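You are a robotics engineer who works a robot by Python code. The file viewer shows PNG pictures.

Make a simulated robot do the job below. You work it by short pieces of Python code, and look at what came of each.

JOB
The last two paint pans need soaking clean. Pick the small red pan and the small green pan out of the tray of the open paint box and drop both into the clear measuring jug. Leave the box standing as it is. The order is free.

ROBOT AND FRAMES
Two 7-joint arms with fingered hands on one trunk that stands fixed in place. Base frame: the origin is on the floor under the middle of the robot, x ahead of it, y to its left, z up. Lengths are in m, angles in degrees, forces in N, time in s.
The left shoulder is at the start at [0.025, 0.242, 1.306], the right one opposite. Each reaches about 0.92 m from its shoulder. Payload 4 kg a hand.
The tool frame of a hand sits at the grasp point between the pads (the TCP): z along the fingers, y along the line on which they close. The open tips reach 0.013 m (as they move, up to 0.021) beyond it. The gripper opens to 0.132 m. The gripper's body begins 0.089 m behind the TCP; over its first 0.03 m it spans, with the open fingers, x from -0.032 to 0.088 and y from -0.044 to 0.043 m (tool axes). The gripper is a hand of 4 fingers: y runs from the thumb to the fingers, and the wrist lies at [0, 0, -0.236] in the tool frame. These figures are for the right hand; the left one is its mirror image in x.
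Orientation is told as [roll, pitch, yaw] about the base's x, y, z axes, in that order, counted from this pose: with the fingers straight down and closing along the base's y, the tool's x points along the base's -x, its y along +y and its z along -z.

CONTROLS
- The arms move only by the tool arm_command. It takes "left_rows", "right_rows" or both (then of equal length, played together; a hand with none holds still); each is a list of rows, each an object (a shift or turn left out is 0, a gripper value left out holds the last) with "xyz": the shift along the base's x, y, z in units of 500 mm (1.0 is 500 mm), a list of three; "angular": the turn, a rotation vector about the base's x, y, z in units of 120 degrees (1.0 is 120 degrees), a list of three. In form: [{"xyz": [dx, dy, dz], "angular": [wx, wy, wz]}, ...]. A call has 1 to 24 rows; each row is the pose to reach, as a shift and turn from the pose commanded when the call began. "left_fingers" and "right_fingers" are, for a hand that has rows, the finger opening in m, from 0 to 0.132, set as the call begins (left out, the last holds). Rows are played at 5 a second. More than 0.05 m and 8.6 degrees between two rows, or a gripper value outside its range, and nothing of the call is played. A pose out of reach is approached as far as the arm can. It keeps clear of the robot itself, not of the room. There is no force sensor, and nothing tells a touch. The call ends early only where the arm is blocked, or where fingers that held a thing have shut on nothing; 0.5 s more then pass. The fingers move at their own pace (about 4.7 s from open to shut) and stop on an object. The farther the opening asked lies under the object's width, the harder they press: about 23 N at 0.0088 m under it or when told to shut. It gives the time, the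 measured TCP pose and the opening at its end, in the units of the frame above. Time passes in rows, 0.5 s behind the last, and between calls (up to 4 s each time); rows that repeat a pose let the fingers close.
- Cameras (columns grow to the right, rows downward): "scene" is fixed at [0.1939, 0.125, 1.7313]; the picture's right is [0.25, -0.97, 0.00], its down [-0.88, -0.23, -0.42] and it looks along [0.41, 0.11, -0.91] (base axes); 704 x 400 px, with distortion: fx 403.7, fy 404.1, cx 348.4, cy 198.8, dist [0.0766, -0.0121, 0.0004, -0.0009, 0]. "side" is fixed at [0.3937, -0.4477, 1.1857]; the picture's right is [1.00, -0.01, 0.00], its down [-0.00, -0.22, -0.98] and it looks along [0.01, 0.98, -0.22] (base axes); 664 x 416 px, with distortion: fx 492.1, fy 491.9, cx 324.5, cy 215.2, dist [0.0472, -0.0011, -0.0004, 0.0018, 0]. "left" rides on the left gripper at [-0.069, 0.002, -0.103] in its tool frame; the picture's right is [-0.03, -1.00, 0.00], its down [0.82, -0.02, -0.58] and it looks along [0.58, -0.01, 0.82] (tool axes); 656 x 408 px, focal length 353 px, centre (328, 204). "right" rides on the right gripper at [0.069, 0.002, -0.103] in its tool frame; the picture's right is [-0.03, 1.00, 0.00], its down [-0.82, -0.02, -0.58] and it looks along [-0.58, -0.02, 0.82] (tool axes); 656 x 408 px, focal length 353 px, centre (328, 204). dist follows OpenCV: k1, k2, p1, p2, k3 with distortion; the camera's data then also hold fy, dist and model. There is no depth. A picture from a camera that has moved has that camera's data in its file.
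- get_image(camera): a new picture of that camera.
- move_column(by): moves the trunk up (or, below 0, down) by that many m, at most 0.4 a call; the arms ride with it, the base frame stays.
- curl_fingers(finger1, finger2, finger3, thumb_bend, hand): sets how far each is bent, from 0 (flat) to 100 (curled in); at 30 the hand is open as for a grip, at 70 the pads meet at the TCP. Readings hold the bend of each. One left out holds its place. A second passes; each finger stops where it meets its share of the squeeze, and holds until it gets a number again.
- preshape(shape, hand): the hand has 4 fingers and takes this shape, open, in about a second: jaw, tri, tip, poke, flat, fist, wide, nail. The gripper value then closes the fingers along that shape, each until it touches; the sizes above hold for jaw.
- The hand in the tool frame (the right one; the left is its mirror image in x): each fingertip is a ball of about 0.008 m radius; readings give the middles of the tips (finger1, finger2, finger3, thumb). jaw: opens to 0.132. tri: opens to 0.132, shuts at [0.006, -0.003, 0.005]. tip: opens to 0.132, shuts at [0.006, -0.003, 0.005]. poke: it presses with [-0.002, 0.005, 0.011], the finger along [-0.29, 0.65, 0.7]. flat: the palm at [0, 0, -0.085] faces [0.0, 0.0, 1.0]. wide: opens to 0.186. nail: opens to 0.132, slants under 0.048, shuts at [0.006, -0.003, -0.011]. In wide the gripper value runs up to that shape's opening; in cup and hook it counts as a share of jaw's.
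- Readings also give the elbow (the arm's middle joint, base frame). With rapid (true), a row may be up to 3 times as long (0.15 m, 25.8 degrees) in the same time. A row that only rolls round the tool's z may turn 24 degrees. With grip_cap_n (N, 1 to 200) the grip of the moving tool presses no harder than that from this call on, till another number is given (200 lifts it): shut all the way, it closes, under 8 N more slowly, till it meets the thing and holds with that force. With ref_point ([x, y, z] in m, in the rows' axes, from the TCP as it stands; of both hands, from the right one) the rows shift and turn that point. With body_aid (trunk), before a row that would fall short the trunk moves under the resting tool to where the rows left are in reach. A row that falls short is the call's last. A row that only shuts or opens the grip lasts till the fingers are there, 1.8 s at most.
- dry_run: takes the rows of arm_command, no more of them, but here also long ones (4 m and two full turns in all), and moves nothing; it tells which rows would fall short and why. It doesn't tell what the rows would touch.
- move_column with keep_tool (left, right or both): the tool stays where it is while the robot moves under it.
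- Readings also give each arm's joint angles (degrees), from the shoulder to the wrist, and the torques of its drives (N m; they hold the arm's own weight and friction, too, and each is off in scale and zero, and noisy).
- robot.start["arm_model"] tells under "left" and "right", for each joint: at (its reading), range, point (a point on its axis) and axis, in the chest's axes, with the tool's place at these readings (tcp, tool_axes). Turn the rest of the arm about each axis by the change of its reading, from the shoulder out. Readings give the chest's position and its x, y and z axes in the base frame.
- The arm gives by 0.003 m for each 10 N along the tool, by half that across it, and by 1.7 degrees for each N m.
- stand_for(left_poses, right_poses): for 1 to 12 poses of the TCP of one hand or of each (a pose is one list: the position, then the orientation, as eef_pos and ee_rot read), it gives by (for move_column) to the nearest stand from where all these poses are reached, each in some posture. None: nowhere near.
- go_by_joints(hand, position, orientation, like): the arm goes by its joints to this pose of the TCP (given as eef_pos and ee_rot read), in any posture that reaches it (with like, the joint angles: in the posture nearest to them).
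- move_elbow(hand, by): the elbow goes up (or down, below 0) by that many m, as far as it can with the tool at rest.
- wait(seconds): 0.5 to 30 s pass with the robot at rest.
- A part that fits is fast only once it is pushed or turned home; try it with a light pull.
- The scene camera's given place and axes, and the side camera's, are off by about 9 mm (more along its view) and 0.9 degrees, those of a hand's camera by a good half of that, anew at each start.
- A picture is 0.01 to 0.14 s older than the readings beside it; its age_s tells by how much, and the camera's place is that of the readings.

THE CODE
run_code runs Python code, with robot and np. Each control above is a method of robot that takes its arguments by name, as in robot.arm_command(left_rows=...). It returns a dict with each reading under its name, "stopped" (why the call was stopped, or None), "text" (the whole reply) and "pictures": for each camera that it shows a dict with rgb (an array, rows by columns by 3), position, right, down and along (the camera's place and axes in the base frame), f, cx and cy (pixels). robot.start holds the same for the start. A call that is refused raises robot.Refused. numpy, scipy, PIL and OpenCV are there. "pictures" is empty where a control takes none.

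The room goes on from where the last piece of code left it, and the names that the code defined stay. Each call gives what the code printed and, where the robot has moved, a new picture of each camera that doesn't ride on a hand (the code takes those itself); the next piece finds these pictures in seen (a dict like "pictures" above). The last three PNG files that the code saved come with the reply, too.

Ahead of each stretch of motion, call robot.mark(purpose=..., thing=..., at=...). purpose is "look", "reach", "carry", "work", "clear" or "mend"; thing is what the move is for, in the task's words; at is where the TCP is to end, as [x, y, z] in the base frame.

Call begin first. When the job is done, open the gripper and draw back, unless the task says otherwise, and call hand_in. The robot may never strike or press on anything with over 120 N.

Request:
begin()

```text
The code runs in /workdir/runs/start0.
time: 0.0
left_eef_pos: [0.3596, 0.4083, 1.1586]
left_ee_rot: [0.0, 0.0, 0.1]
left_width: 0.132
left_shape: jaw
left_bend: [30.0, 30.0, 30.0, 30.0]
left_fingertips: [[-0.0184, 0.0745, 0.0053], [0.0175, 0.0742, 0.0045], [0.0176, -0.0728, 0.005], [-0.0173, -0.0741, 0.0048]]
left_joint angles: [-7.2, 112.9, 11.2, 122.2, -69.4, 80.0, -55.7]
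left_joint torques: [9.06, 12.28, 7.79, -0.82, -0.03, -0.02, 0.14]
left_elbow: [0.0767, 0.5641, 1.4468]
right_eef_pos: [0.398, 0.0277, 1.1971]
right_ee_rot: [-0.1, 0.1, 0.2]
right_width: 0.1318
right_shape: jaw
right_bend: [30.0, 30.0, 30.0, 30.0]
right_fingertips: [[0.018, 0.0733, 0.0048], [-0.0184, 0.0734, 0.0053], [-0.0183, -0.0737, 0.005], [0.018, -0.0735, 0.0053]]
right_joint angles: [97.0, 12.3, -75.3, 101.7, 99.2, -104.3, 1.3]
right_joint torques: [17.01, 0.33, 8.24, -1.03, -0.03, 0.02, 0.03]
right_elbow: [0.3736, -0.2866, 1.3481]
trunk travel left (down, up): [-0.532, 0.224]
chest position: [0.0056, 0.0004, 1.3052]
chest axes: [[0.9998, 0.0, -0.0193], [0.0, 1.0, -0.0001], [0.0193, 0.0001, 0.9998]]
at 0 s; pictures: scene, side
```

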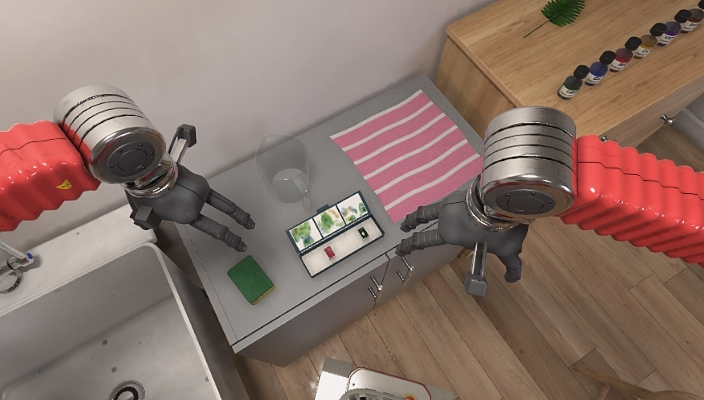

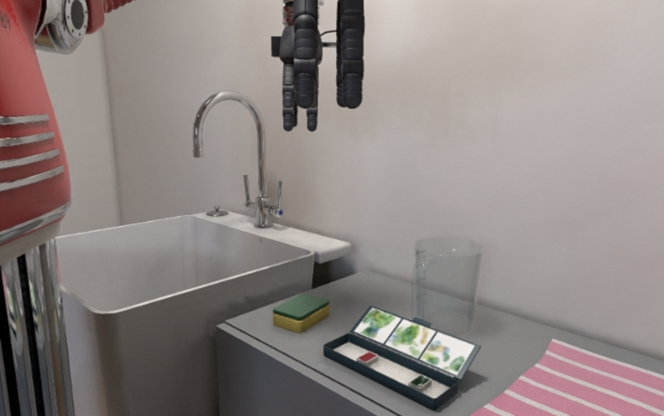

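```python
from PIL import Image
import cv2
print(robot.start.keys())
print(robot.start['arm_model'])
P={}
for c in ['scene','side','left','right']:
    r=robot.get_image(camera=c)
    P[c]=r['pictures'][c]
    print(c,{k:v for k,v in P[c].items() if k!='rgb'})
def crop(p,box,s,name):
    im=Image.fromarray(p['rgb']).crop(box)
    im=im.resize((im.width*s,im.height*s),Image.BICUBIC); im.save(name)
crop(P['scene'],(240,120,400,290),6,'a.png')
crop(P['side'],(300,220,500,416),5,'b.png')
Image.fromarray(np.vstack([P['left']['rgb'],P['right']['rgb']])).save('c.png')
```

```text
dict_keys(['stopped', 'text', 'time', 'left_eef_pos', 'left_ee_rot', 'left_width', 'left_shape', 'left_bend', 'left_fingertips', 'left_joint angles', 'left_joint torques', 'left_elbow', 'right_eef_pos', 'right_ee_rot', 'right_width', 'right_shape', 'right_bend', 'right_fingertips', 'right_joint angles', 'right_joint torques', 'right_elbow', 'trunk travel left (down, up)', 'chest position', 'chest axes', 'pictures', 'arm_model'])
{'left': {'at': [-7.16, 112.94, 11.19, 122.16, -69.43, 79.96, -55.74], 'range': [[-66.0, 170.0], [-23.0, 147.0], [-147.0, 147.0], [2.0, 144.0], [-164.0, 164.0], [-115.0, 115.0], [-172.0, 172.0]], 'point': [[0.0191, 0.1703, 0.0015], [0.0191, 0.2423, 0.0015], [0.0242, 0.34, 0.0425], [0.0668, 0.5656, 0.14], [0.1698, 0.5305, 0.1344], [0.3511, 0.4075, 0.0992], [0.3522, 0.4075, 0.0443]], 'axis': [[0.0, -1.0, -0.0001], [0.9923, 0.0, -0.1239], [-0.0483, -0.9209, -0.3867], [0.0807, 0.3823, -0.9205], [-0.8171, 0.5543, 0.1586], [0.5628, 0.8265, 0.0109], [-0.0194, 0.0, 0.9998]], 'slides': [False, False, False, False, False, False, False], 'tcp': [0.3557, 0.4075, -0.1371], 'tool_axes': [[-0.9998, 0.0, -0.0194], [0.0, 1.0, 0.0], [0.0194, 0.0, -0.9998]]}, 'right': {'at': [97.0, 12.28, -75.31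, 101.72, 99.22, -104.31, 1.3], 'range': [[-66.0, 170.0], [-23.0, 147.0], [-147.0, 147.0], [2.0, 144.0], [-164.0, 164.0], [-115.0, 115.0], [-172.0, 172.0]], 'point': [[0.0191, -0.1705, 0.0015], [0.0191, -0.2425, 0.0015], [0.1219, -0.265, 0.0142], [0.3673, -0.2885, 0.0524], [0.3948, -0.1879, 0.0835], [0.3887, 0.0271, 0.1383], [0.3897, 0.0271, 0.0833]], 'axis': [[0.0, -1.0, -0.0001], [0.1226, 0.0001, -0.9925], [0.9697, -0.2127, 0.1198], [-0.1722, -0.2479, 0.9534], [-0.0275, 0.9687, 0.2469], [0.9995, 0.0236, 0.0186], [0.0186, 0.0002, -0.9998]], 'slides': [False, False, False, False, False, False, False], 'tcp': [0.3931, 0.0272, -0.098], 'tool_axes': [[-0.9998, -0.0009, -0.0186], [-0.0009, 1.0, 0.0002], [0.0186, 0.0002, -0.9998]]}}
scene {'position': array([0.1939, 0.125 , 1.7313]), 'right': array([ 0.2495, -0.9684,  0.    ]), 'down': array([-0.8771, -0.226 , -0.4238]), 'along': array([ 0.4104,  0.1057, -0.9058]), 'f': 403.7, 'cx': 348.4, 'cy': 198.8, 'fy': 404.1, 'dist': array([ 0.0766, -0.0121,  0.0004, -0.0009,  0.    ]), 'model': 'radial', 'age_s': 0.037}
side {'position': array([ 0.3937, -0.4477,  1.1857]), 'right': array([ 1.    , -0.0084,  0.    ]), 'down': array([-0.0018, -0.2188, -0.9758]), 'along': array([ 0.0082,  0.9757, -0.2188]), 'f': 492.1, 'cx': 324.5, 'cy': 215.2, 'fy': 491.9, 'dist': array([ 0.0472, -0.0011, -0.0004,  0.0018,  0.    ]), 'model': 'radial', 'age_s': 0.025}
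left {'position': array([0.428 , 0.4098, 1.2623]), 'right': array([ 2.470e-02, -9.997e-01, -8.000e-04]), 'down': array([-0.816 , -0.0208,  0.5777]), 'along': array([-0.5775, -0.0136, -0.8162]), 'f': 352.8, 'cx': 328.0, 'cy': 204.0, 'age_s': 0.055}
right {'position': array([0.3286, 0.0291, 1.3008]), 'right': array([ 2.390e-02,  9.997e-01, -8.000e-04]), 'down': array([ 0.8172, -0.0191,  0.576 ]), 'along': array([ 0.5758, -0.0144, -0.8175]), 'f': 352.8, 'cx': 328.0, 'cy': 204.0, 'age_s': 0.022}
at 0 s; pictures: a.png, b.png, c.png
```

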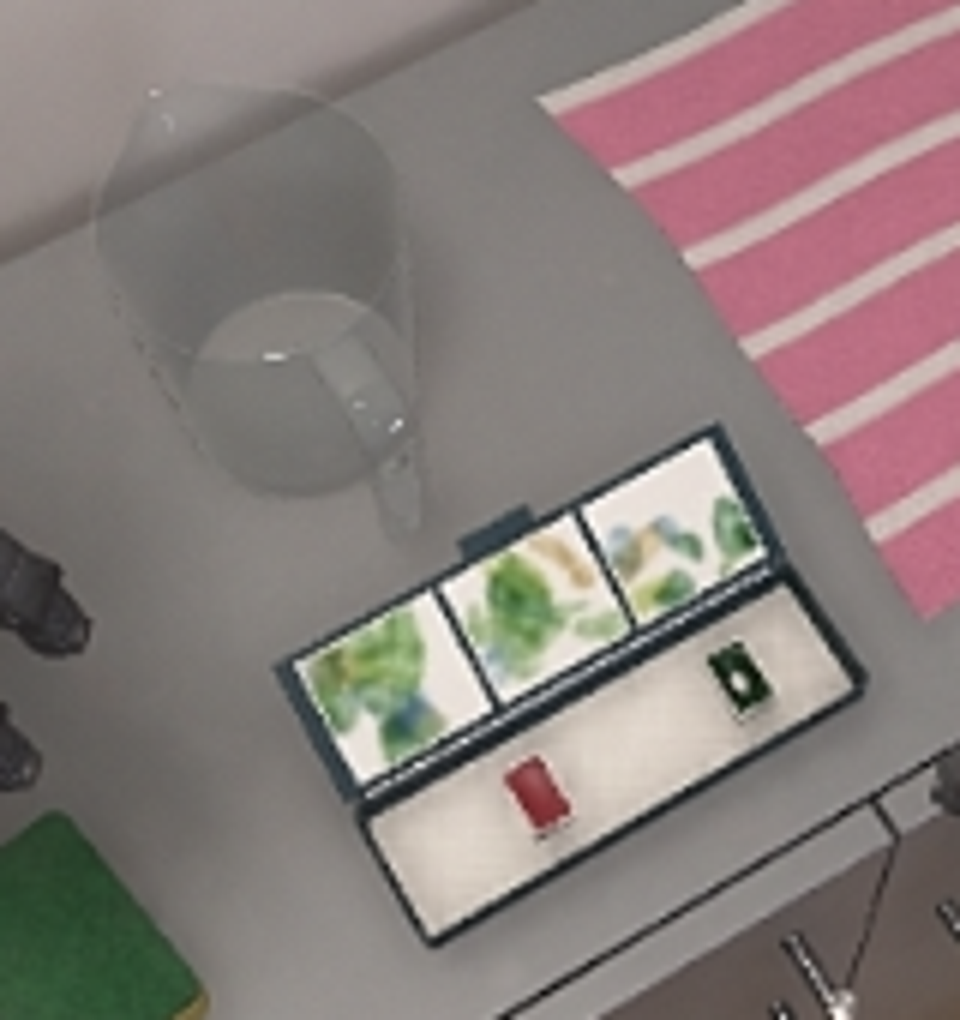

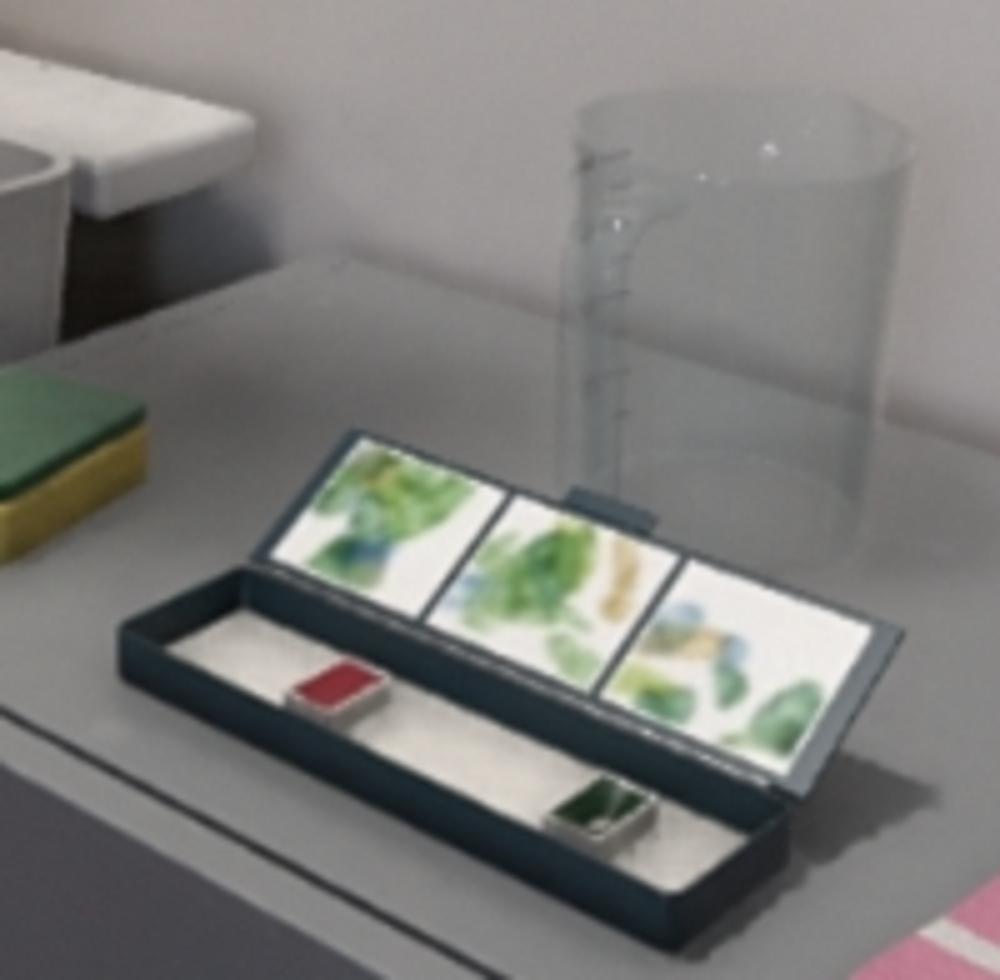

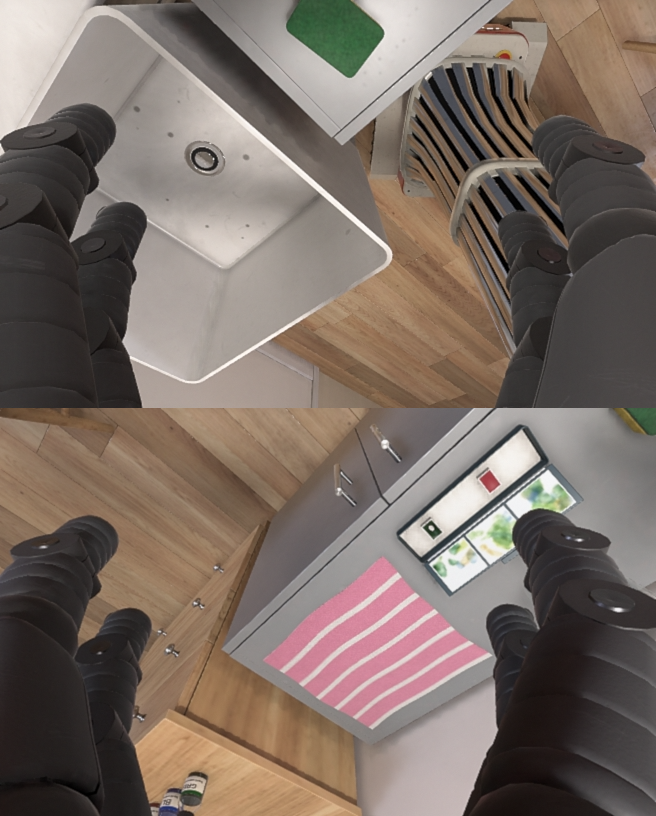

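```python
def ray(p,uv):
    K=np.array([[p['f'],0,p['cx']],[0,p.get('fy',p['f']),p['cy']],[0,0,1]])
    d=p.get('dist',np.zeros(5))
    n=cv2.undistortPoints(np.array([[uv]],float),K,np.array(d,float))[0,0]
    v=n[0]*p['right']+n[1]*p['down']+p['along']
    return np.array(p['position']),v/np.linalg.norm(v)
def proj(p,X):
    X=np.atleast_2d(np.array(X,float))-p['position']
    C=np.stack([X@p['right'],X@p['down'],X@p['along']],1)
    K=np.array([[p['f'],0,p['cx']],[0,p.get('fy',p['f']),p['cy']],[0,0,1]])
    return cv2.projectPoints(C,np.zeros(3),np.zeros(3),K,np.array(p.get('dist',np.zeros(5)),float))[0][:,0]
def tri(obs):
    A=np.zeros((3,3));b=np.zeros(3);R=[]
    for p,uv in obs:
        o,v=ray(p,uv);M=np.eye(3)-np.outer(v,v);A+=M;b+=M@o;R.append((o,M))
    X=np.linalg.solve(A,b)
    return X,[round(float(np.linalg.norm(M@(X-o))),4) for o,M in R]
def onz(p,uv,z):
    o,v=ray(p,uv);return o+v*(z-o[2])/v[2]
np.set_printoptions(precision=4,suppress=True)
sc=lambda x,y:(240+(x+.5)/6-.5,120+(y+.5)/6-.5)
sd=lambda x,y:(300+(x+.5)/5-.5,220+(y+.5)/5-.5)
pts={'red':((537,793),(339,684)),'green':((740,677),(601,804)),
'boxFL':((432,946),(120,627)),'boxFR':((866,681),(675,903)),'boxBL':((358,812),(245,567)),'boxBR':((787,568),(790,805)),
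'lidL':((274,667),(352,428)),'lidR':((718,422),(906,627))}
for k,(a,b) in pts.items():
    print(k,*tri([(P['scene'],sc(*a)),(P['side'],sd(*b))]))
crop(P['right'],(385,5,595,195),5,'a.png')
```

```text
red [0.4655 0.2423 0.8094] [0.0005, 0.0005]
green [0.5325 0.176  0.8093] [0.0008, 0.0008]
boxFL [0.397  0.264  0.8168] [0.0012, 0.0012]
boxFR [0.5422 0.1264 0.8114] [0.0013, 0.0013]
boxBL [0.4397 0.3072 0.8161] [0.0003, 0.0003]
boxBR [0.5823 0.1683 0.8138] [0.0004, 0.0004]
lidL [0.4788 0.35   0.8469] [0.0002, 0.0002]
lidR [0.6247 0.2086 0.846 ] [0.0001, 0.0001]
at 0 s; pictures: a.png
```

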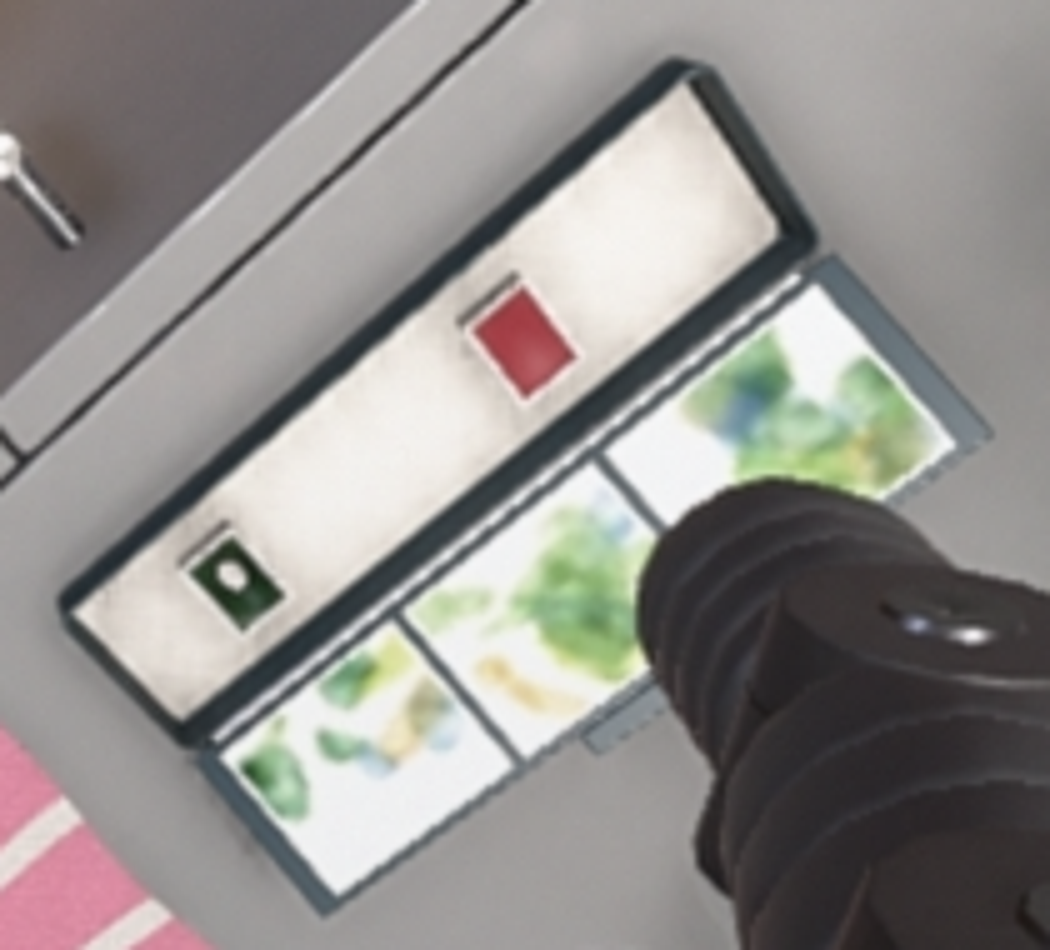

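```python
rc=lambda x,y:(385+(x+.5)/5-.5,5+(y+.5)/5-.5)
rp={'red':(523,341),'green':(236,584),'boxFL':(700,62),'boxFR':(58,608),'boxBL':(818,243),'boxBR':(188,751),'lidL':(993,434),'lidR':(325,917)}
for k,(a,b) in pts.items():
    print(k,*tri([(P['scene'],sc(*a)),(P['side'],sd(*b)),(P['right'],rc(*rp[k]))]),*tri([(P['side'],sd(*b)),(P['right'],rc(*rp[k]))]))
for q in [(463,328),(523,280),(583,356),(526,406)]: print(onz(P['right'],rc(*q),0.81))
# jug
print('bottom',tri([(P['scene'],sc(294,392)),(P['side'],sd(725,515))]))
print('top',tri([(P['scene'],sc(249,222)),(P['side'],sd(738,137))]))
print('spout',tri([(P['scene'],sc(155,85)),(P['side'],sd(860,95))]))
for z in (.8,):
  for q in [(187,390),(402,390),(295,291),(295,494)]: print(onz(P['scene'],sc(*q),z))
for z in (.93,):
  for q in [(97,225),(399,222),(250,84),(250,361)]: print(onz(P['scene'],sc(*q),z))
im=P['scene']['rgb'][125:220,245:325].astype(float); im=np.clip((im-90)*3,0,255).astype('uint8'); Image.fromarray(im).resize((800,950),Image.BICUBIC).save('a.png')
im=P['side']['rgb'][228:350,400:495].astype(float); im=np.clip((im-100)*3,0,255).astype('uint8'); Image.fromarray(im).resize((760,976),Image.BICUBIC).save('b.png')
```

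```text
red [0.4648 0.2428 0.8092] [0.0013, 0.0003, 0.0016] [0.4644 0.2438 0.8082] [0.0008, 0.0008]
green [0.532 0.176 0.809] [0.0013, 0.0002, 0.0012] [0.5313 0.1759 0.8089] [0.0005, 0.0005]
boxFL [0.3966 0.2653 0.8168] [0.0017, 0.0016, 0.002] [0.3972 0.2686 0.8145] [0.001, 0.001]
boxFR [0.5403 0.1255 0.8108] [0.0034, 0.0007, 0.004] [0.5383 0.1241 0.8115] [0.0022, 0.0022]
boxBL [0.4392 0.3084 0.8162] [0.0013, 0.0009, 0.0019] [0.4397 0.312  0.8136] [0.0006, 0.0006]
boxBR [0.5823 0.1679 0.8139] [0.0005, 0.0004, 0.0005] [0.5819 0.1673 0.8143] [0.0003, 0.0003]
lidL [0.4788 0.3509 0.8472] [0.001, 0.0006, 0.0014] [0.4796 0.354  0.8453] [0.0001, 0.0001]
lidR [0.6244 0.2082 0.8458] [0.0006, 0.0003, 0.0009] [0.6238 0.2075 0.8462] [0.0005, 0.0005]
[0.4593 0.2259 0.81  ]
[0.4474 0.2391 0.81  ]
[0.4674 0.26   0.81  ]
[0.4806 0.2478 0.81  ]
bottom (array([0.6202, 0.3952, 0.7932]), [0.0014, 0.0014])
top (array([0.6176, 0.3918, 0.9391]), [0.0004, 0.0004])
spout (array([0.673 , 0.4472, 0.9374]), [0.0048, 0.0048])
[0.6051 0.4378 0.8   ]
[0.6282 0.3485 0.8   ]
[0.6631 0.4081 0.8   ]
[0.5697 0.3778 0.8   ]
[0.6061 0.4502 0.93  ]
[0.6364 0.3394 0.93  ]
[0.6818 0.4143 0.93  ]
[0.565  0.3755 0.93  ]
at 0 s; pictures: a.png, b.png
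```

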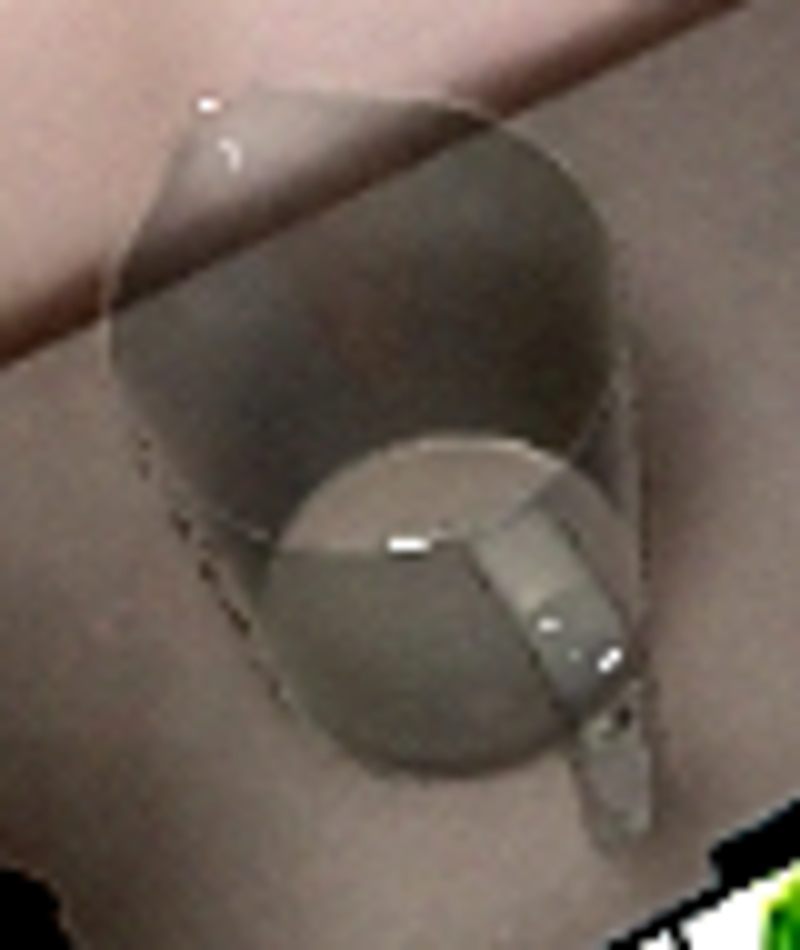

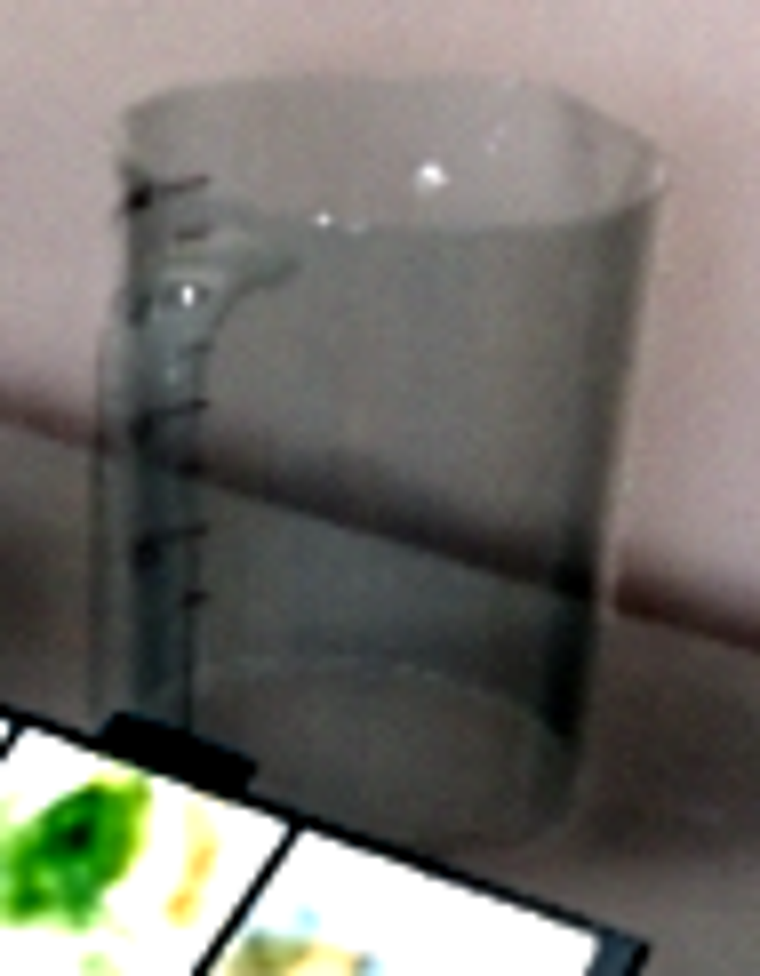

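```python
from scipy.spatial.transform import Rotation as Rot
u=np.array([np.cos(np.radians(45.7)),np.sin(np.radians(45.7)),0]); w=np.array([-u[1],u[0],0])
red=np.array([0.4648,0.2428,0.809]);green=np.array([0.532,0.176,0.809]);jug=np.array([0.619,0.393,0.939])
for q in [(0,262),(270,125),(520,5)]:
    X=onz(P['scene'],sc(*q),0.793);print('wall',X,(X-jug)@u)
for q in [(350,258),(1000,462)]:
    X=onz(P['side'],sd(*q),0.793);print('wall',X,(X-jug)@u)
s2=lambda x,y:(245+(x+.5)/10-.5,125+(y+.5)/10-.5)
d2=lambda x,y:(400+(x+.5)/8-.5,228+(y+.5)/8-.5)
X,e=tri([(P['scene'],s2(605,705)),(P['side'],d2(150,345))]);print('handle',X,e,(X-red)@u,(X-red)@w,(X-jug)@u)
for z in (.82,.83,.85): 
    X=onz(P['scene'],s2(630,860),z);print(X,(X-red)@u,(X-jug)@w)
print((jug-red)@u,(jug-red)@w)
print(robot.stand_for(left_poses=[[.465,.243,.80,0,0,45.7],[.532,.176,.80,0,0,45.7],[.615,.39,.96,0,0,45.7],[.615,.39,.90,0,0,45.7]])['text'])
p0=np.array(robot.start['left_eef_pos'])
def R_(p,yaw): return {'xyz':list((np.array(p)-p0)/.5),'angular':[0,0,yaw/120]}
print(robot.dry_run(left_rows=[R_([.465,.243,.9],45.7),R_([.465,.243,.795],45.7),R_([.465,.243,.98],45.7),R_([.615,.39,.98],45.7),R_([.615,.39,.92],45.7),R_([.615,.39,.98],45.7),R_([.532,.176,.95],45.7),R_([.532,.176,.795],45.7)])['text'])
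```

```text
wall [0.6478 0.5406 0.793 ] 0.12575808001005712
wall [0.7464 0.4479 0.793 ] 0.1282436967316312
wall [0.839  0.3555 0.793 ] 0.12677809519734926
wall [0.5122 0.6837 0.793 ] 0.13343729887776073
wall [0.7394 0.4448 0.793 ] 0.12118696252635044
handle [0.5497 0.3154 0.9204] [0.0033, 0.0033] 0.11130202561567516 -0.010080815942482566 -0.1038906600000871
[0.5509 0.3206 0.82  ] 0.11581139704854718 -0.0018885797150629427
[0.547  0.3184 0.83  ] 0.11153925064338849 -0.0005832547472476012
[0.5392 0.3141 0.85  ] 0.10299495783307126 0.002027395188383069
0.21519268561576227 -0.005457843665378959
by: -0.2
left hand would fall short: row 1, 2, 3, 4, 5, 6, 7, 8 (row 1: joint 1, 2 at its end (1 is at the shoulder); short by 0.023 m and 3.0 degrees; another posture of the arm reaches the last pose; with body_aid the robot looks for a place from which the rows are in reach)
left fingertips at the last pose, as now bent (base frame): [[0.491, 0.24, 0.792], [0.466, 0.214, 0.792], [0.572, 0.111, 0.792], [0.597, 0.136, 0.792]]
at 0 s; pictures: scene, side
```

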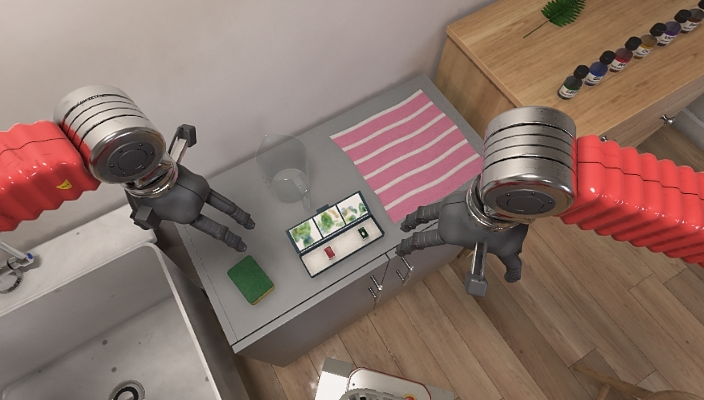

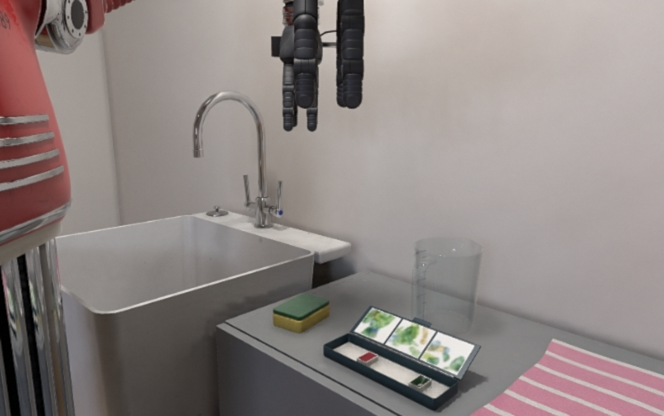

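```python
from scipy.optimize import least_squares
AM=robot.start['arm_model'];CP=np.array(robot.start['chest position']);CA=np.array(robot.start['chest axes']).T
def fk(q,h='left',dz=0):
    m=AM[h];R=np.eye(3);t=np.zeros(3);J=[]
    for i in range(7):
        a=np.array(m['axis'][i]);p=np.array(m['point'][i])
        J.append(CA@(R@p+t)+CP+[0,0,dz])
        Ri=Rot.from_rotvec(a*np.radians(q[i]-m['at'][i])).as_matrix()
        t=R@(p-Ri@p)+t;R=R@Ri
    return CA@(R@np.array(m['tcp'])+t)+CP+[0,0,dz],CA@R@np.array(m['tool_axes']).T,np.array(J)
R0=np.diag([-1.,1,-1])
def Rt(rpy): return Rot.from_euler('xyz',rpy,degrees=True).as_matrix()@R0
q0=np.array(robot.start['left_joint angles'])
print(fk(q0))
def ik(p,rpy,qi,h='left',dz=0,wt=2e-5):
    lo,hi=np.array(AM[h]['range']).T
    def f(q):
        x,R,_=fk(q,h,dz)
        return np.r_[x-p,.2*Rot.from_matrix(R@Rt(rpy).T).as_rotvec(),wt*(q-qi)]
    s=least_squares(f,np.clip(qi,lo+.1,hi-.1),bounds=(lo,hi));return s.x,np.linalg.norm(s.fun[:6])
np.set_printoptions(precision=3,suppress=True,linewidth=150)
for dz in (0,-.1,-.15,-.2,-.25):
    q=q0.copy();p=p0+[0,0,dz];y=0;print(dz)
    for tg in [[.465,.243,.9],[.465,.243,.795],[.465,.243,.98],[.615,.39,.98],[.615,.39,.92],[.532,.176,.95],[.532,.176,.795]]:
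        for s in np.linspace(0,1,6)[1:]:
            q,e=ik(p+(np.array(tg)-p)*s,[0,0,y+(45.7-y)*s],q,dz=dz)
        p=np.array(tg);y=45.7
        print(tg,q.round(0),round(e,4),fk(q,dz=dz)[2][3])
print('sink',tri([(P['scene'],(157,245)),(P['side'],(314,252)),(P['left'],(118,3))]))
```

```text
(array([0.3581, 0.4076, 1.1608]), array([[-1.    , -0.0002, -0.0016],
       [-0.0002,  1.    , -0.0008],
       [ 0.0016, -0.0008, -1.    ]]), array([[0.0247, 0.1707, 1.3063],
       [0.0247, 0.2427, 1.3063],
       [0.0306, 0.3404, 1.3471],
       [0.0752, 0.5661, 1.4436],
       [0.178 , 0.5309, 1.4359],
       [0.3585, 0.4078, 1.3972],
       [0.3584, 0.4078, 1.3423]]))
0
[0.465, 0.243, 0.9] [-66. 147.  28. 107. -81.  36.  15.] 0.0198 [0.316 0.423 1.4  ]
[0.465, 0.243, 0.795] [-66. 147.  16. 110. -93.  18.  24.] 0.0972 [0.314 0.428 1.397]
[0.465, 0.243, 0.98] [-60. 145.  34. 108. -75.  48.  11.] 0.0 [0.3   0.43  1.429]
[0.615, 0.39, 0.98] [-66. 147.  25.  71. -47.  50. -33.] 0.0177 [0.315 0.424 1.399]
[0.615, 0.39, 0.92] [-66. 147.  19.  78. -47.  36. -31.] 0.0453 [0.314 0.427 1.397]
[0.532, 0.176, 0.95] [-66. 147.  40. 102. -76.  43.  12.] 0.0467 [0.317 0.419 1.404]
[0.532, 0.176, 0.795] [-66. 147.  23. 108. -89.  19.  21.] 0.1438 [0.315 0.425 1.398]
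-0.1
[0.465, 0.243, 0.9] [-56. 147.  31. 109. -70.  47.   9.] 0.0 [0.294 0.422 1.352]
[0.465, 0.243, 0.795] [-66. 147.  27. 107. -82.  34.  15.] 0.0229 [0.316 0.424 1.3  ]
[0.465, 0.243, 0.98] [-49. 142.  38. 110. -66.  59.   7.] 0.0 [0.262 0.448 1.373]
[0.615, 0.39, 0.98] [-65. 143.  43.  64. -58.  71. -31.] 0.0 [0.303 0.44  1.304]
[0.615, 0.39, 0.92] [-66. 147.  30.  66. -48.  60. -34.] 0.004 [0.316 0.422 1.301]
[0.532, 0.176, 0.95] [-66. 147.  54.  96. -72.  64.   9.] 0.0109 [0.317 0.414 1.311]
[0.532, 0.176, 0.795] [-66. 147.  33. 104. -80.  32.  14.] 0.0758 [0.316 0.421 1.302]
-0.15
[0.465, 0.243, 0.9] [-49. 147.  30. 110. -63.  51.   5.] 0.0 [0.274 0.423 1.333]
[0.465, 0.243, 0.795] [-64. 147.  32. 106. -77.  44.  13.] 0.0 [0.313 0.422 1.261]
[0.465, 0.243, 0.98] [-44. 141.  40. 109. -61.  65.   4.] 0.0 [0.244 0.45  1.343]
[0.615, 0.39, 0.98] [-61. 143.  43.  63. -56.  76. -31.] 0.0 [0.296 0.437 1.277]
[0.615, 0.39, 0.92] [-66. 143.  42.  64. -57.  70. -31.] 0.0 [0.305 0.438 1.252]
[0.532, 0.176, 0.95] [-66. 147.  62.  93. -71.  74.   9.] 0.0007 [0.317 0.413 1.264]
[0.532, 0.176, 0.795] [-66. 147.  39. 102. -77.  42.  12.] 0.049 [0.317 0.419 1.254]
-0.2
[0.465, 0.243, 0.9] [-42. 147.  30. 110. -57.  55.   1.] 0.0 [0.253 0.422 1.311]
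[0.465, 0.243, 0.795] [-57. 147.  31. 109. -71.  47.   9.] 0.0 [0.296 0.423 1.247]
[0.465, 0.243, 0.98] [-38. 142.  39. 107. -55.  69.   0.] 0.0 [0.227 0.444 1.318]
[0.615, 0.39, 0.98] [-56. 145.  41.  61. -53.  81. -33.] 0.0 [0.291 0.428 1.25 ]
[0.615, 0.39, 0.92] [-60. 144.  40.  64. -54.  74. -32.] 0.0 [0.298 0.434 1.228]
[0.532, 0.176, 0.95] [-62. 147.  64.  92. -68.  80.   7.] 0.0 [0.309 0.412 1.234]
[0.532, 0.176, 0.795] [-66. 147.  46. 100. -74.  52.  10.] 0.0279 [0.317 0.417 1.207]
-0.25
[0.465, 0.243, 0.9] [-37. 147.  31. 109. -52.  60.  -2.] 0.0 [0.232 0.422 1.282]
[0.465, 0.243, 0.795] [-49. 147.  30. 110. -64.  50.   5.] 0.0 [0.276 0.423 1.23 ]
[0.465, 0.243, 0.98] [-33. 144.  38. 104. -49.  73.  -3.] 0.0 [0.209 0.434 1.291]
[0.615, 0.39, 0.98] [-53. 147.  42.  56. -51.  87. -35.] 0.0 [0.288 0.418 1.217]
[0.615, 0.39, 0.92] [-57. 145.  40.  61. -53.  80. -33.] 0.0 [0.292 0.429 1.197]
[0.532, 0.176, 0.95] [-60. 147.  69.  89. -66.  86.   7.] 0.0 [0.304 0.411 1.196]
[0.532, 0.176, 0.795] [-66. 147.  54.  97. -72.  63.   9.] 0.0122 [0.317 0.415 1.16 ]
sink (array([0.379, 0.615, 0.86 ]), [0.0067, 0.0022, 0.0055])
at 0 s; pictures: none, as the robot has not moved
```

```python
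qn=np.array([80,35,-70,100,90,-70,0.])
rng=np.random.default_rng(0)
lo,hi=np.array(AM['left']['range']).T
for dz in (0,-.1,-.2):
    print('dz',dz)
    S=[]
    for i in range(40):
        q,e=ik(np.array([.532,.176,.795]),[0,0,45.7],rng.uniform(lo,hi),dz=dz,wt=2e-6)
        if e<1e-3:S.append(q)
    S=sorted(S,key=lambda q:np.abs(q-q0).sum())
    for q in S[:12]: print(q.round(0),fk(q,dz=dz)[2][3])
```

```text
dz 0
[  35.   15.  -36.   74. -150.   95.  -16.] [0.236 0.318 1.031]
[  38.   19.  -44.   74. -143.   92.  -12.] [0.247 0.337 1.046]
[  39.   20.  -47.   74. -140.   90.  -10.] [0.252 0.345 1.053]
[  42.   22.  -53.   74. -136.   88.   -7.] [0.259 0.354 1.064]
[  73.   27. -108.   74. -100.   61.    7.] [0.334 0.379 1.196]
[  75.   27. -112.   74.  -97.   59.    8.] [0.338 0.375 1.205]
[ 30. -23.  23.  74. 150.  95. -58.] [0.21  0.115 1.031]
[ 30. -23.  23.  74. 150.  95. -58.] [0.21  0.115 1.031]
[ 30. -23.  23.  74. 150.  95. -58.] [0.21  0.115 1.031]
[  86.   20. -132.   74.  -81.   46.    8.] [0.361 0.345 1.254]
[  92.   14. -147.   74.  -66.   37.    3.] [0.373 0.309 1.285]
[  92.   14. -147.   74.  -66.   37.    3.] [0.373 0.309 1.285]
dz -0.1
[  52.   29.  -58.   86. -125.   96.    1.] [0.284 0.39  1.014]
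[  64.   33.  -78.   86. -112.   85.    7.] [0.306 0.41  1.069]
[  67.   34.  -83.   86. -109.   82.    8.] [0.312 0.413 1.085]
[  77.   34.  -97.   86. -101.   74.   10.] [0.326 0.413 1.125]
[  80.   33. -103.   86.  -98.   71.   11.] [0.331 0.41  1.141]
[  89.   30. -117.   86.  -90.   62.   11.] [0.343 0.398 1.182]
[  93.   28. -123.   86.  -85.   58.   11.] [0.349 0.388 1.201]
[  95.   27. -127.   86.  -83.   56.   11.] [0.351 0.382 1.212]
[ 33. -23.  17.  86. 150. 110. -59.] [0.223 0.113 0.942]
[ 33. -23.  17.  86. 150. 110. -59.] [0.223 0.113 0.942]
[ 31. -14.   5.  86. 164. 114. -49.] [0.223 0.161 0.923]
[ 106.   17. -147.   86.  -63.   41.    5.] [0.364 0.329 1.267]
dz -0.2
[  51.   24.  -42.   92. -129.  115.   -1.] [0.294 0.367 0.911]
[  51.   24.  -42.   92. -129.  115.   -1.] [0.294 0.367 0.911]
[  66.   34.  -66.   92. -110.  100.    8.] [0.312 0.415 0.987]
[  72.   35.  -75.   92. -105.   94.   10.] [0.317 0.423 1.015]
[  91.   36. -103.   92.  -90.   78.   12.] [0.33  0.424 1.101]
[  93.   35. -105.   92.  -89.   76.   12.] [0.33  0.423 1.108]
[ 103.   32. -120.   92.  -79.   66.   11.] [0.336 0.406 1.158]
[ 106.   31. -124.   92.  -77.   64.   10.] [0.336 0.4   1.169]
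[  72.   35.  -74.   92.   75.  -95. -170.] [0.316 0.422 1.014]
[  82.   36.  -89.   92.   82.  -86. -169.] [0.324 0.428 1.058]
[ 100.   33. -115.   92.   97.  -70. -168.] [0.334 0.413 1.141]
at 0 s; pictures: none, as the robot has not moved
```

```python
hov=np.array([.455,.233,.93])
for qi in ([73,35,-108,84,-100,61,7],[60,35,-80,90,-110,75,0],[50,30,-60,90,-120,85,0],[40,25,-45,90,-130,95,0]):
    qh,e=ik(hov,[0,0,45.7],np.array(qi,float));print('hover',qh.round(0),e)
    for s in np.linspace(0,1,7):
        x,R,J=fk(q0+(qh-q0)*s);print('  ',round(s,2),x,'z',R[:,2],'cam',x+R@[-.088,0,-.1],'elb',J[3])
    q=qh
    for tg in [[.465,.243,.795],[.465,.243,.98],[.615,.39,.98],[.615,.39,.92],[.532,.176,.95],[.532,.176,.795]]:
        q,e=ik(np.array(tg),[0,0,45.7],q);print(tg,q.round(0),round(e,4),fk(q)[2][3])
```

```text
hover [  85.   49. -106.  107. -100.   72.   17.] 5.011278848662847e-06
   0.0 [0.358 0.408 1.161] z [-0.002 -0.001 -1.   ] cam [0.446 0.408 1.261] elb [0.075 0.566 1.444]
   0.17 [0.355 0.438 1.112] z [ 0.028 -0.119 -0.993] cam [0.435 0.48  1.21 ] elb [0.046 0.589 1.38 ]
   0.33 [0.363 0.423 1.051] z [ 0.028 -0.233 -0.972] cam [0.433 0.494 1.139] elb [0.052 0.597 1.312]
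   0.5 [0.382 0.372 0.998] z [-0.002 -0.306 -0.952] cam [0.448 0.458 1.075] elb [0.09  0.588 1.257]
   0.67 [0.405 0.306 0.96 ] z [-0.045 -0.302 -0.952] cam [0.471 0.395 1.034] elb [0.15  0.565 1.228]
   0.83 [0.426 0.252 0.938] z [-0.06  -0.199 -0.978] cam [0.494 0.333 1.019] elb [0.218 0.531 1.233]
   1.0 [0.455 0.233 0.93 ] z [-0. -0. -1.] cam [0.516 0.296 1.03 ] elb [0.279 0.488 1.272]
[0.465, 0.243, 0.795] [  73.   42. -110.   91. -107.   59.   12.] 0.0 [0.289 0.457 1.207]
[0.465, 0.243, 0.98] [  90.   51. -103.  108.  -95.   77.   14.] 0.0 [0.272 0.497 1.293]
[0.615, 0.39, 0.98] [ 87.  43. -99.  62. -87.  78. -26.] 0.0 [0.302 0.463 1.281]
[0.615, 0.39, 0.92] [ 81.  41. -99.  57. -88.  73. -28.] 0.0 [0.307 0.451 1.252]
[0.532, 0.176, 0.95] [  85.   35. -100.   90.  -95.   76.   12.] 0.0 [0.329 0.421 1.267]
[0.532, 0.176, 0.795] [  71.   28. -105.   74. -102.   63.    7.] 0.0 [0.329 0.381 1.187]
hover [  64.   49.  -79.  107. -109.   86.   13.] 4.174811739420019e-06
   0.0 [0.358 0.408 1.161] z [-0.002 -0.001 -1.   ] cam [0.446 0.408 1.261] elb [0.075 0.566 1.444]
   0.17 [0.355 0.443 1.117] z [ 0.017 -0.074 -0.997] cam [0.437 0.478 1.216] elb [0.051 0.589 1.381]
   0.33 [0.36  0.442 1.06 ] z [ 0.01  -0.147 -0.989] cam [0.434 0.502 1.153] elb [0.053 0.596 1.314]
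   0.5 [0.376 0.408 1.006] z [-0.016 -0.197 -0.98 ] cam [0.445 0.483 1.092] elb [0.081 0.589 1.254]
   0.67 [0.399 0.352 0.964] z [-0.046 -0.198 -0.979] cam [0.466 0.432 1.047] elb [0.13  0.568 1.211]
   0.83 [0.426 0.289 0.939] z [-0.052 -0.132 -0.99 ] cam [0.492 0.364 1.026] elb [0.191 0.534 1.191]
   1.0 [0.455 0.233 0.93 ] z [-0. -0. -1.] cam [0.516 0.296 1.03 ] elb [0.254 0.49  1.197]
[0.465, 0.243, 0.795] [  55.   43.  -84.   91. -117.   72.    7.] 0.0 [0.25  0.464 1.144]
[0.465, 0.243, 0.98] [  69.   51.  -76.  108. -104.   91.   12.] 0.0 [0.257 0.497 1.22 ]
[0.615, 0.39, 0.98] [  75.   43.  -75.   62. -102.   88.  -26.] 0.0 [0.295 0.461 1.236]
[0.615, 0.39, 0.92] [  70.   40.  -76.   57. -103.   82.  -28.] 0.0 [0.297 0.449 1.21 ]
[0.532, 0.176, 0.95] [  69.   35.  -77.   90. -108.   90.    9.] 0.0 [0.313 0.42  1.198]
[0.532, 0.176, 0.795] [  58.   28.  -83.   74. -116.   74.    3.] 0.0 [0.301 0.384 1.134]
hover [  49.   45.  -59.  107. -117.   97.    8.] 3.5041377194364542e-06
   0.0 [0.358 0.408 1.161] z [-0.002 -0.001 -1.   ] cam [0.446 0.408 1.261] elb [0.075 0.566 1.444]
   0.17 [0.356 0.445 1.118] z [ 0.013 -0.05  -0.999] cam [0.44  0.475 1.218] elb [0.054 0.589 1.378]
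   0.33 [0.36  0.451 1.063] z [ 0.002 -0.101 -0.995] cam [0.437 0.503 1.159] elb [0.055 0.596 1.307]
   0.5 [0.374 0.424 1.008] z [-0.023 -0.137 -0.99 ] cam [0.446 0.491 1.098] elb [0.078 0.587 1.241]
   0.67 [0.397 0.373 0.964] z [-0.047 -0.138 -0.989] cam [0.466 0.446 1.052] elb [0.121 0.563 1.188]
   0.83 [0.425 0.306 0.937] z [-0.049 -0.093 -0.994] cam [0.492 0.377 1.028] elb [0.175 0.525 1.153]
   1.0 [0.455 0.233 0.93 ] z [-0. -0. -1.] cam [0.516 0.296 1.03 ] elb [0.235 0.475 1.14 ]
[0.465, 0.243, 0.795] [  42.   41.  -64.   91. -126.   81.    1.] 0.0 [0.221 0.452 1.098]
[0.465, 0.243, 0.98] [  54.   46.  -57.  108. -112.  101.    8.] 0.0 [0.246 0.481 1.163]
[0.615, 0.39, 0.98] [  67.   40.  -58.   62. -114.   95.  -29.] 0.0 [0.293 0.451 1.202]
[0.615, 0.39, 0.92] [  63.   38.  -59.   57. -115.   88.  -31.] 0.0 [0.292 0.439 1.18 ]
[0.532, 0.176, 0.95] [  58.   31.  -61.   90. -118.   99.    5.] 0.0 [0.299 0.403 1.148]
[0.532, 0.176, 0.795] [  49.   26.  -66.   74. -126.   82.   -2.] 0.0 [0.278 0.374 1.095]
hover [  38.   38.  -43.  107. -126.  107.    2.] 2.956220000779372e-06
   0.0 [0.358 0.408 1.161] z [-0.002 -0.001 -1.   ] cam [0.446 0.408 1.261] elb [0.075 0.566 1.444]
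   0.17 [0.358 0.447 1.118] z [ 0.014 -0.034 -0.999] cam [0.442 0.472 1.219] elb [0.056 0.59  1.371]
   0.33 [0.362 0.456 1.063] z [ 0.004 -0.069 -0.998] cam [0.44  0.502 1.161] elb [0.057 0.596 1.295]
   0.5 [0.375 0.435 1.007] z [-0.019 -0.094 -0.995] cam [0.449 0.494 1.101] elb [0.077 0.583 1.221]
   0.67 [0.397 0.385 0.962] z [-0.041 -0.096 -0.995] cam [0.468 0.452 1.053] elb [0.115 0.553 1.159]
   0.83 [0.425 0.316 0.934] z [-0.042 -0.065 -0.997] cam [0.493 0.383 1.027] elb [0.164 0.506 1.113]
   1.0 [0.455 0.233 0.93 ] z [-0.  0. -1.] cam [0.516 0.296 1.03 ] elb [0.218 0.446 1.089]
[0.465, 0.243, 0.795] [  32.   35.  -48.   91. -135.   89.   -6.] 0.0 [0.196 0.429 1.057]
[0.465, 0.243, 0.98] [  43.   39.  -41.  108. -121.  112.    3.] 0.0 [0.235 0.451 1.11 ]
[0.615, 0.39, 0.98] [  61.   36.  -43.   62. -125.  100.  -32.] 0.0 [0.293 0.435 1.175]
[0.615, 0.39, 0.92] [  57.   34.  -44.   57. -126.   94.  -34.] 0.0 [0.289 0.425 1.154]
[0.532, 0.176, 0.95] [  50.   26.  -47.   90. -129.  108.   -1.] 0.0 [0.285 0.376 1.106]
[0.532, 0.176, 0.795] [  42.   22.  -52.   74. -136.   88.   -7.] 0.0 [0.259 0.354 1.064]
at 0 s; pictures: none, as the robot has not moved
```

```python
def show(r):
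    for k in ['stopped','time','left_eef_pos','left_ee_rot','left_width','left_shape','left_bend','left_fingertips','left_joint angles','left_joint torques']: print(k,r.get(k))
robot.mark(purpose='reach',thing='small red pan',at=[.465,.243,.80])
r=robot.preshape(shape='nail',hand='left');show(r)
r=robot.go_by_joints(hand='left',position=[.461,.240,.93],orientation=[0,0,45.7],like=[64,49,-79,107,-109,86,13]);print(r['text'])
g=robot.get_image(camera='left');L1=g['pictures']['left']
crop(L1,(0,0,656,408),2,'a.png')
```

```text
stopped None
time 0.9
left_eef_pos [0.3594, 0.4081, 1.1583]
left_ee_rot [0.0, 0.1, 0.1]
left_width 0.132
left_shape nail
left_bend [30.0, 30.0, 30.0, 30.0]
left_fingertips [[-0.0184, 0.0745, 0.0053], [0.0175, 0.0742, 0.0045], [0.0176, -0.0728, 0.005], [-0.0173, -0.0741, 0.0048]]
left_joint angles [-7.2, 112.9, 11.2, 122.2, -69.4, 79.9, -55.7]
left_joint torques [9.26, 12.68, 7.89, -0.75, -0.07, -0.05, 0.14]
time: 5.3
left_eef_pos: [0.4613, 0.2388, 0.9304]
left_ee_rot: [0.0, 0.3, 45.9]
left_width: 0.132
left_shape: nail
left_bend: [30.0, 30.0, 30.0, 30.0]
left_fingertips: [[-0.0184, 0.0745, 0.0053], [0.0175, 0.0742, 0.0045], [0.0176, -0.0728, 0.005], [-0.0173, -0.0741, 0.0048]]
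left_joint angles: [64.1, 49.7, -77.7, 106.6, -108.6, 86.6, 11.5]
left_joint torques: [17.01, 3.17, 8.85, 3.78, -0.05, 0.0, 0.15]
left_elbow: [0.2521, 0.4944, 1.1953]
right_eef_pos: [0.398, 0.0274, 1.1968]
right_ee_rot: [-0.1, 0.1, 0.2]
right_width: 0.1318
right_shape: jaw
right_bend: [30.0, 30.0, 30.0, 30.0]
right_fingertips: [[0.018, 0.0733, 0.0048], [-0.0184, 0.0734, 0.0053], [-0.0183, -0.0737, 0.005], [0.018, -0.0735, 0.0053]]
right_joint angles: [97.0, 12.3, -75.2, 101.7, 99.3, -104.4, 1.3]
right_joint torques: [16.66, 0.12, 8.18, -1.07, -0.03, 0.04, 0.04]
right_elbow: [0.3737, -0.2894, 1.3494]
trunk travel left (down, up): [-0.532, 0.224]
chest position: [0.0063, -0.0006, 1.3061]
chest axes: [[0.9998, 0.0001, -0.0197], [-0.0001, 1.0, 0.0], [0.0197, 0.0, 0.9998]]
at 5 s; pictures: scene, side, a.png
```

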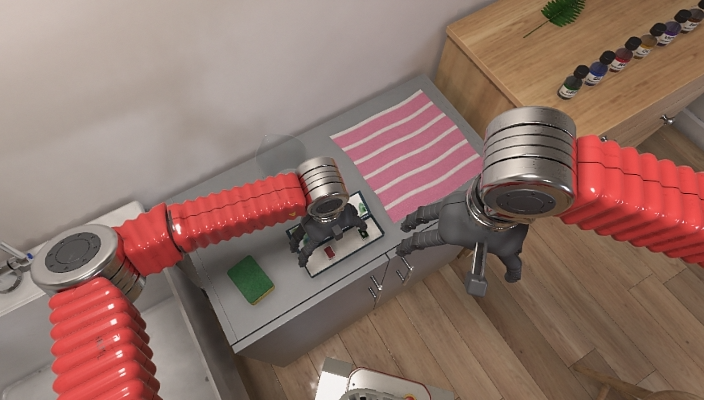

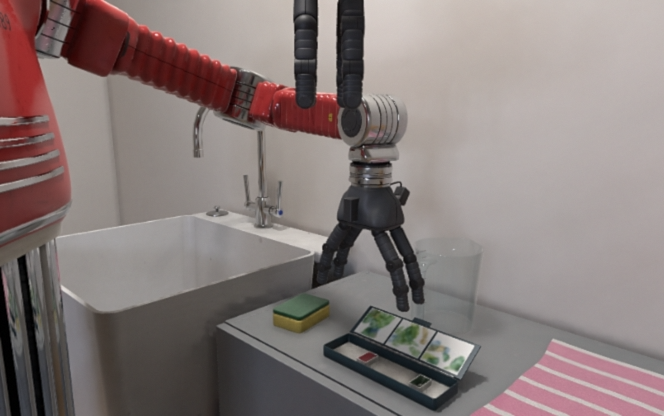

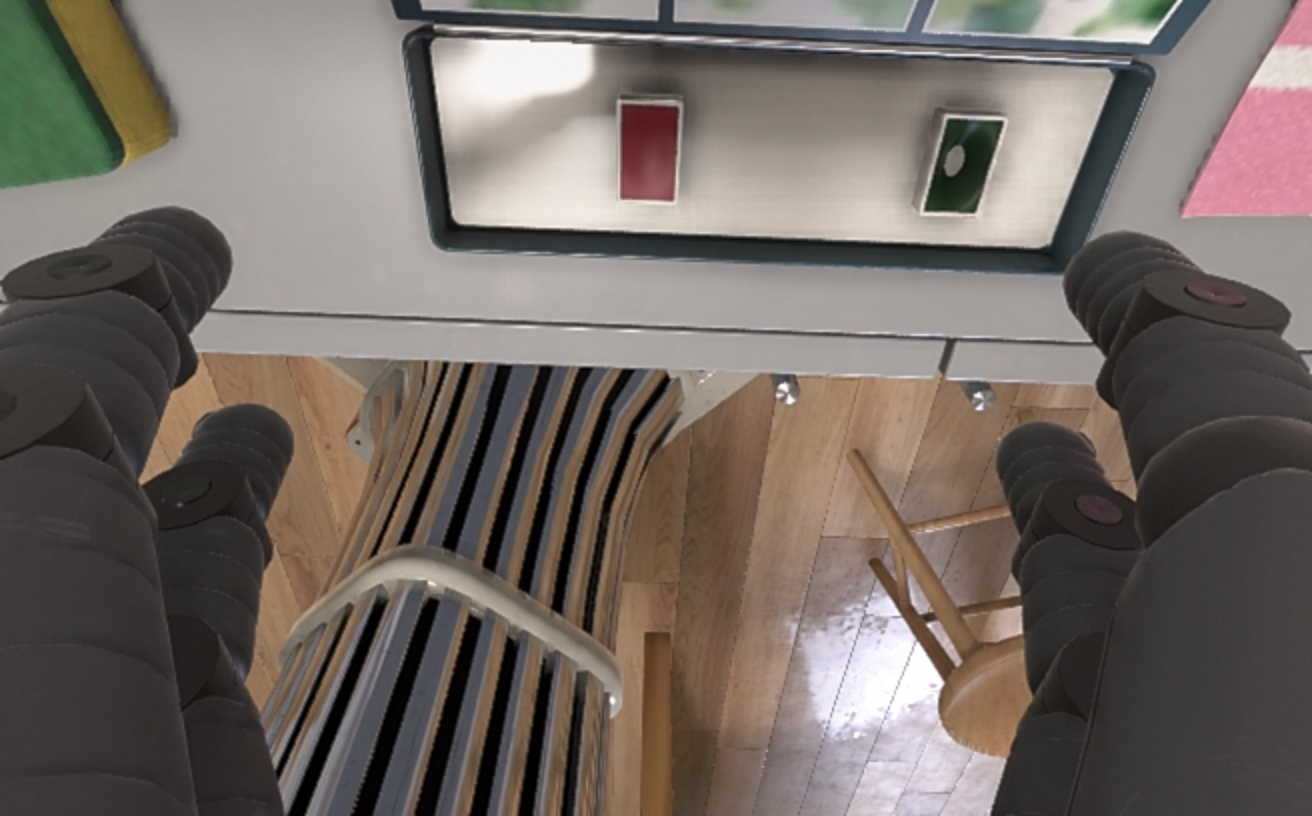

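```python
np.set_printoptions(precision=4,suppress=True,linewidth=150)
l2=lambda x,y:((x+.5)/2-.5,(y+.5)/2-.5)
lp={'red':(649,151),'green':(962,165),'boxFL':(432,250),'boxFR':(1068,275),'boxBL':(400,32),'boxBR':(1162,62)}
for k in lp:
    a,b=pts[k]
    print(k,*tri([(P['scene'],sc(*a)),(P['side'],sd(*b)),(P['right'],rc(*rp[k])),(L1,l2(*lp[k]))]),onz(L1,l2(*lp[k]),.809 if k in('red','green') else .814))
for C in ([(617,98),(684,100),(678,204),(617,202)],[(942,112),(1007,116),(976,216),(920,214)]):
    X=np.array([onz(L1,l2(*c),.809) for c in C]);print(X.mean(0),(X-X.mean(0))@u,(X-X.mean(0))@w)
crop(L1,(280,10,540,140),5,'a.png')
```

```text
red [0.4648 0.2443 0.8078] [0.0024, 0.0006, 0.0011, 0.0023] [0.4639 0.2466 0.809 ]
green [0.5325 0.1765 0.8082] [0.0012, 0.0007, 0.0014, 0.0008] [0.533  0.1775 0.809 ]
boxFL [0.3957 0.2681 0.8158] [0.0041, 0.0026, 0.0003, 0.0057] [0.391  0.2724 0.814 ]
boxFR [0.54   0.1243 0.8129] [0.0035, 0.0007, 0.0043, 0.0019] [0.5408 0.123  0.814 ]
boxBL [0.4389 0.3119 0.8145] [0.0045, 0.0014, 0.0005, 0.0058] [0.4361 0.3173 0.814 ]
boxBR [0.5839 0.1683 0.8136] [0.0011, 0.0019, 0.0013, 0.004] [0.588  0.1679 0.814 ]
[0.4635 0.2461 0.809 ] [ 0.0156  0.0157 -0.0157 -0.0157] [ 0.0099 -0.01   -0.0098  0.0099]
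[0.5325 0.1773 0.809 ] [ 0.0158  0.0153 -0.0156 -0.0155] [ 0.0102 -0.0097 -0.0095  0.0089]
at 5 s; pictures: a.png
```

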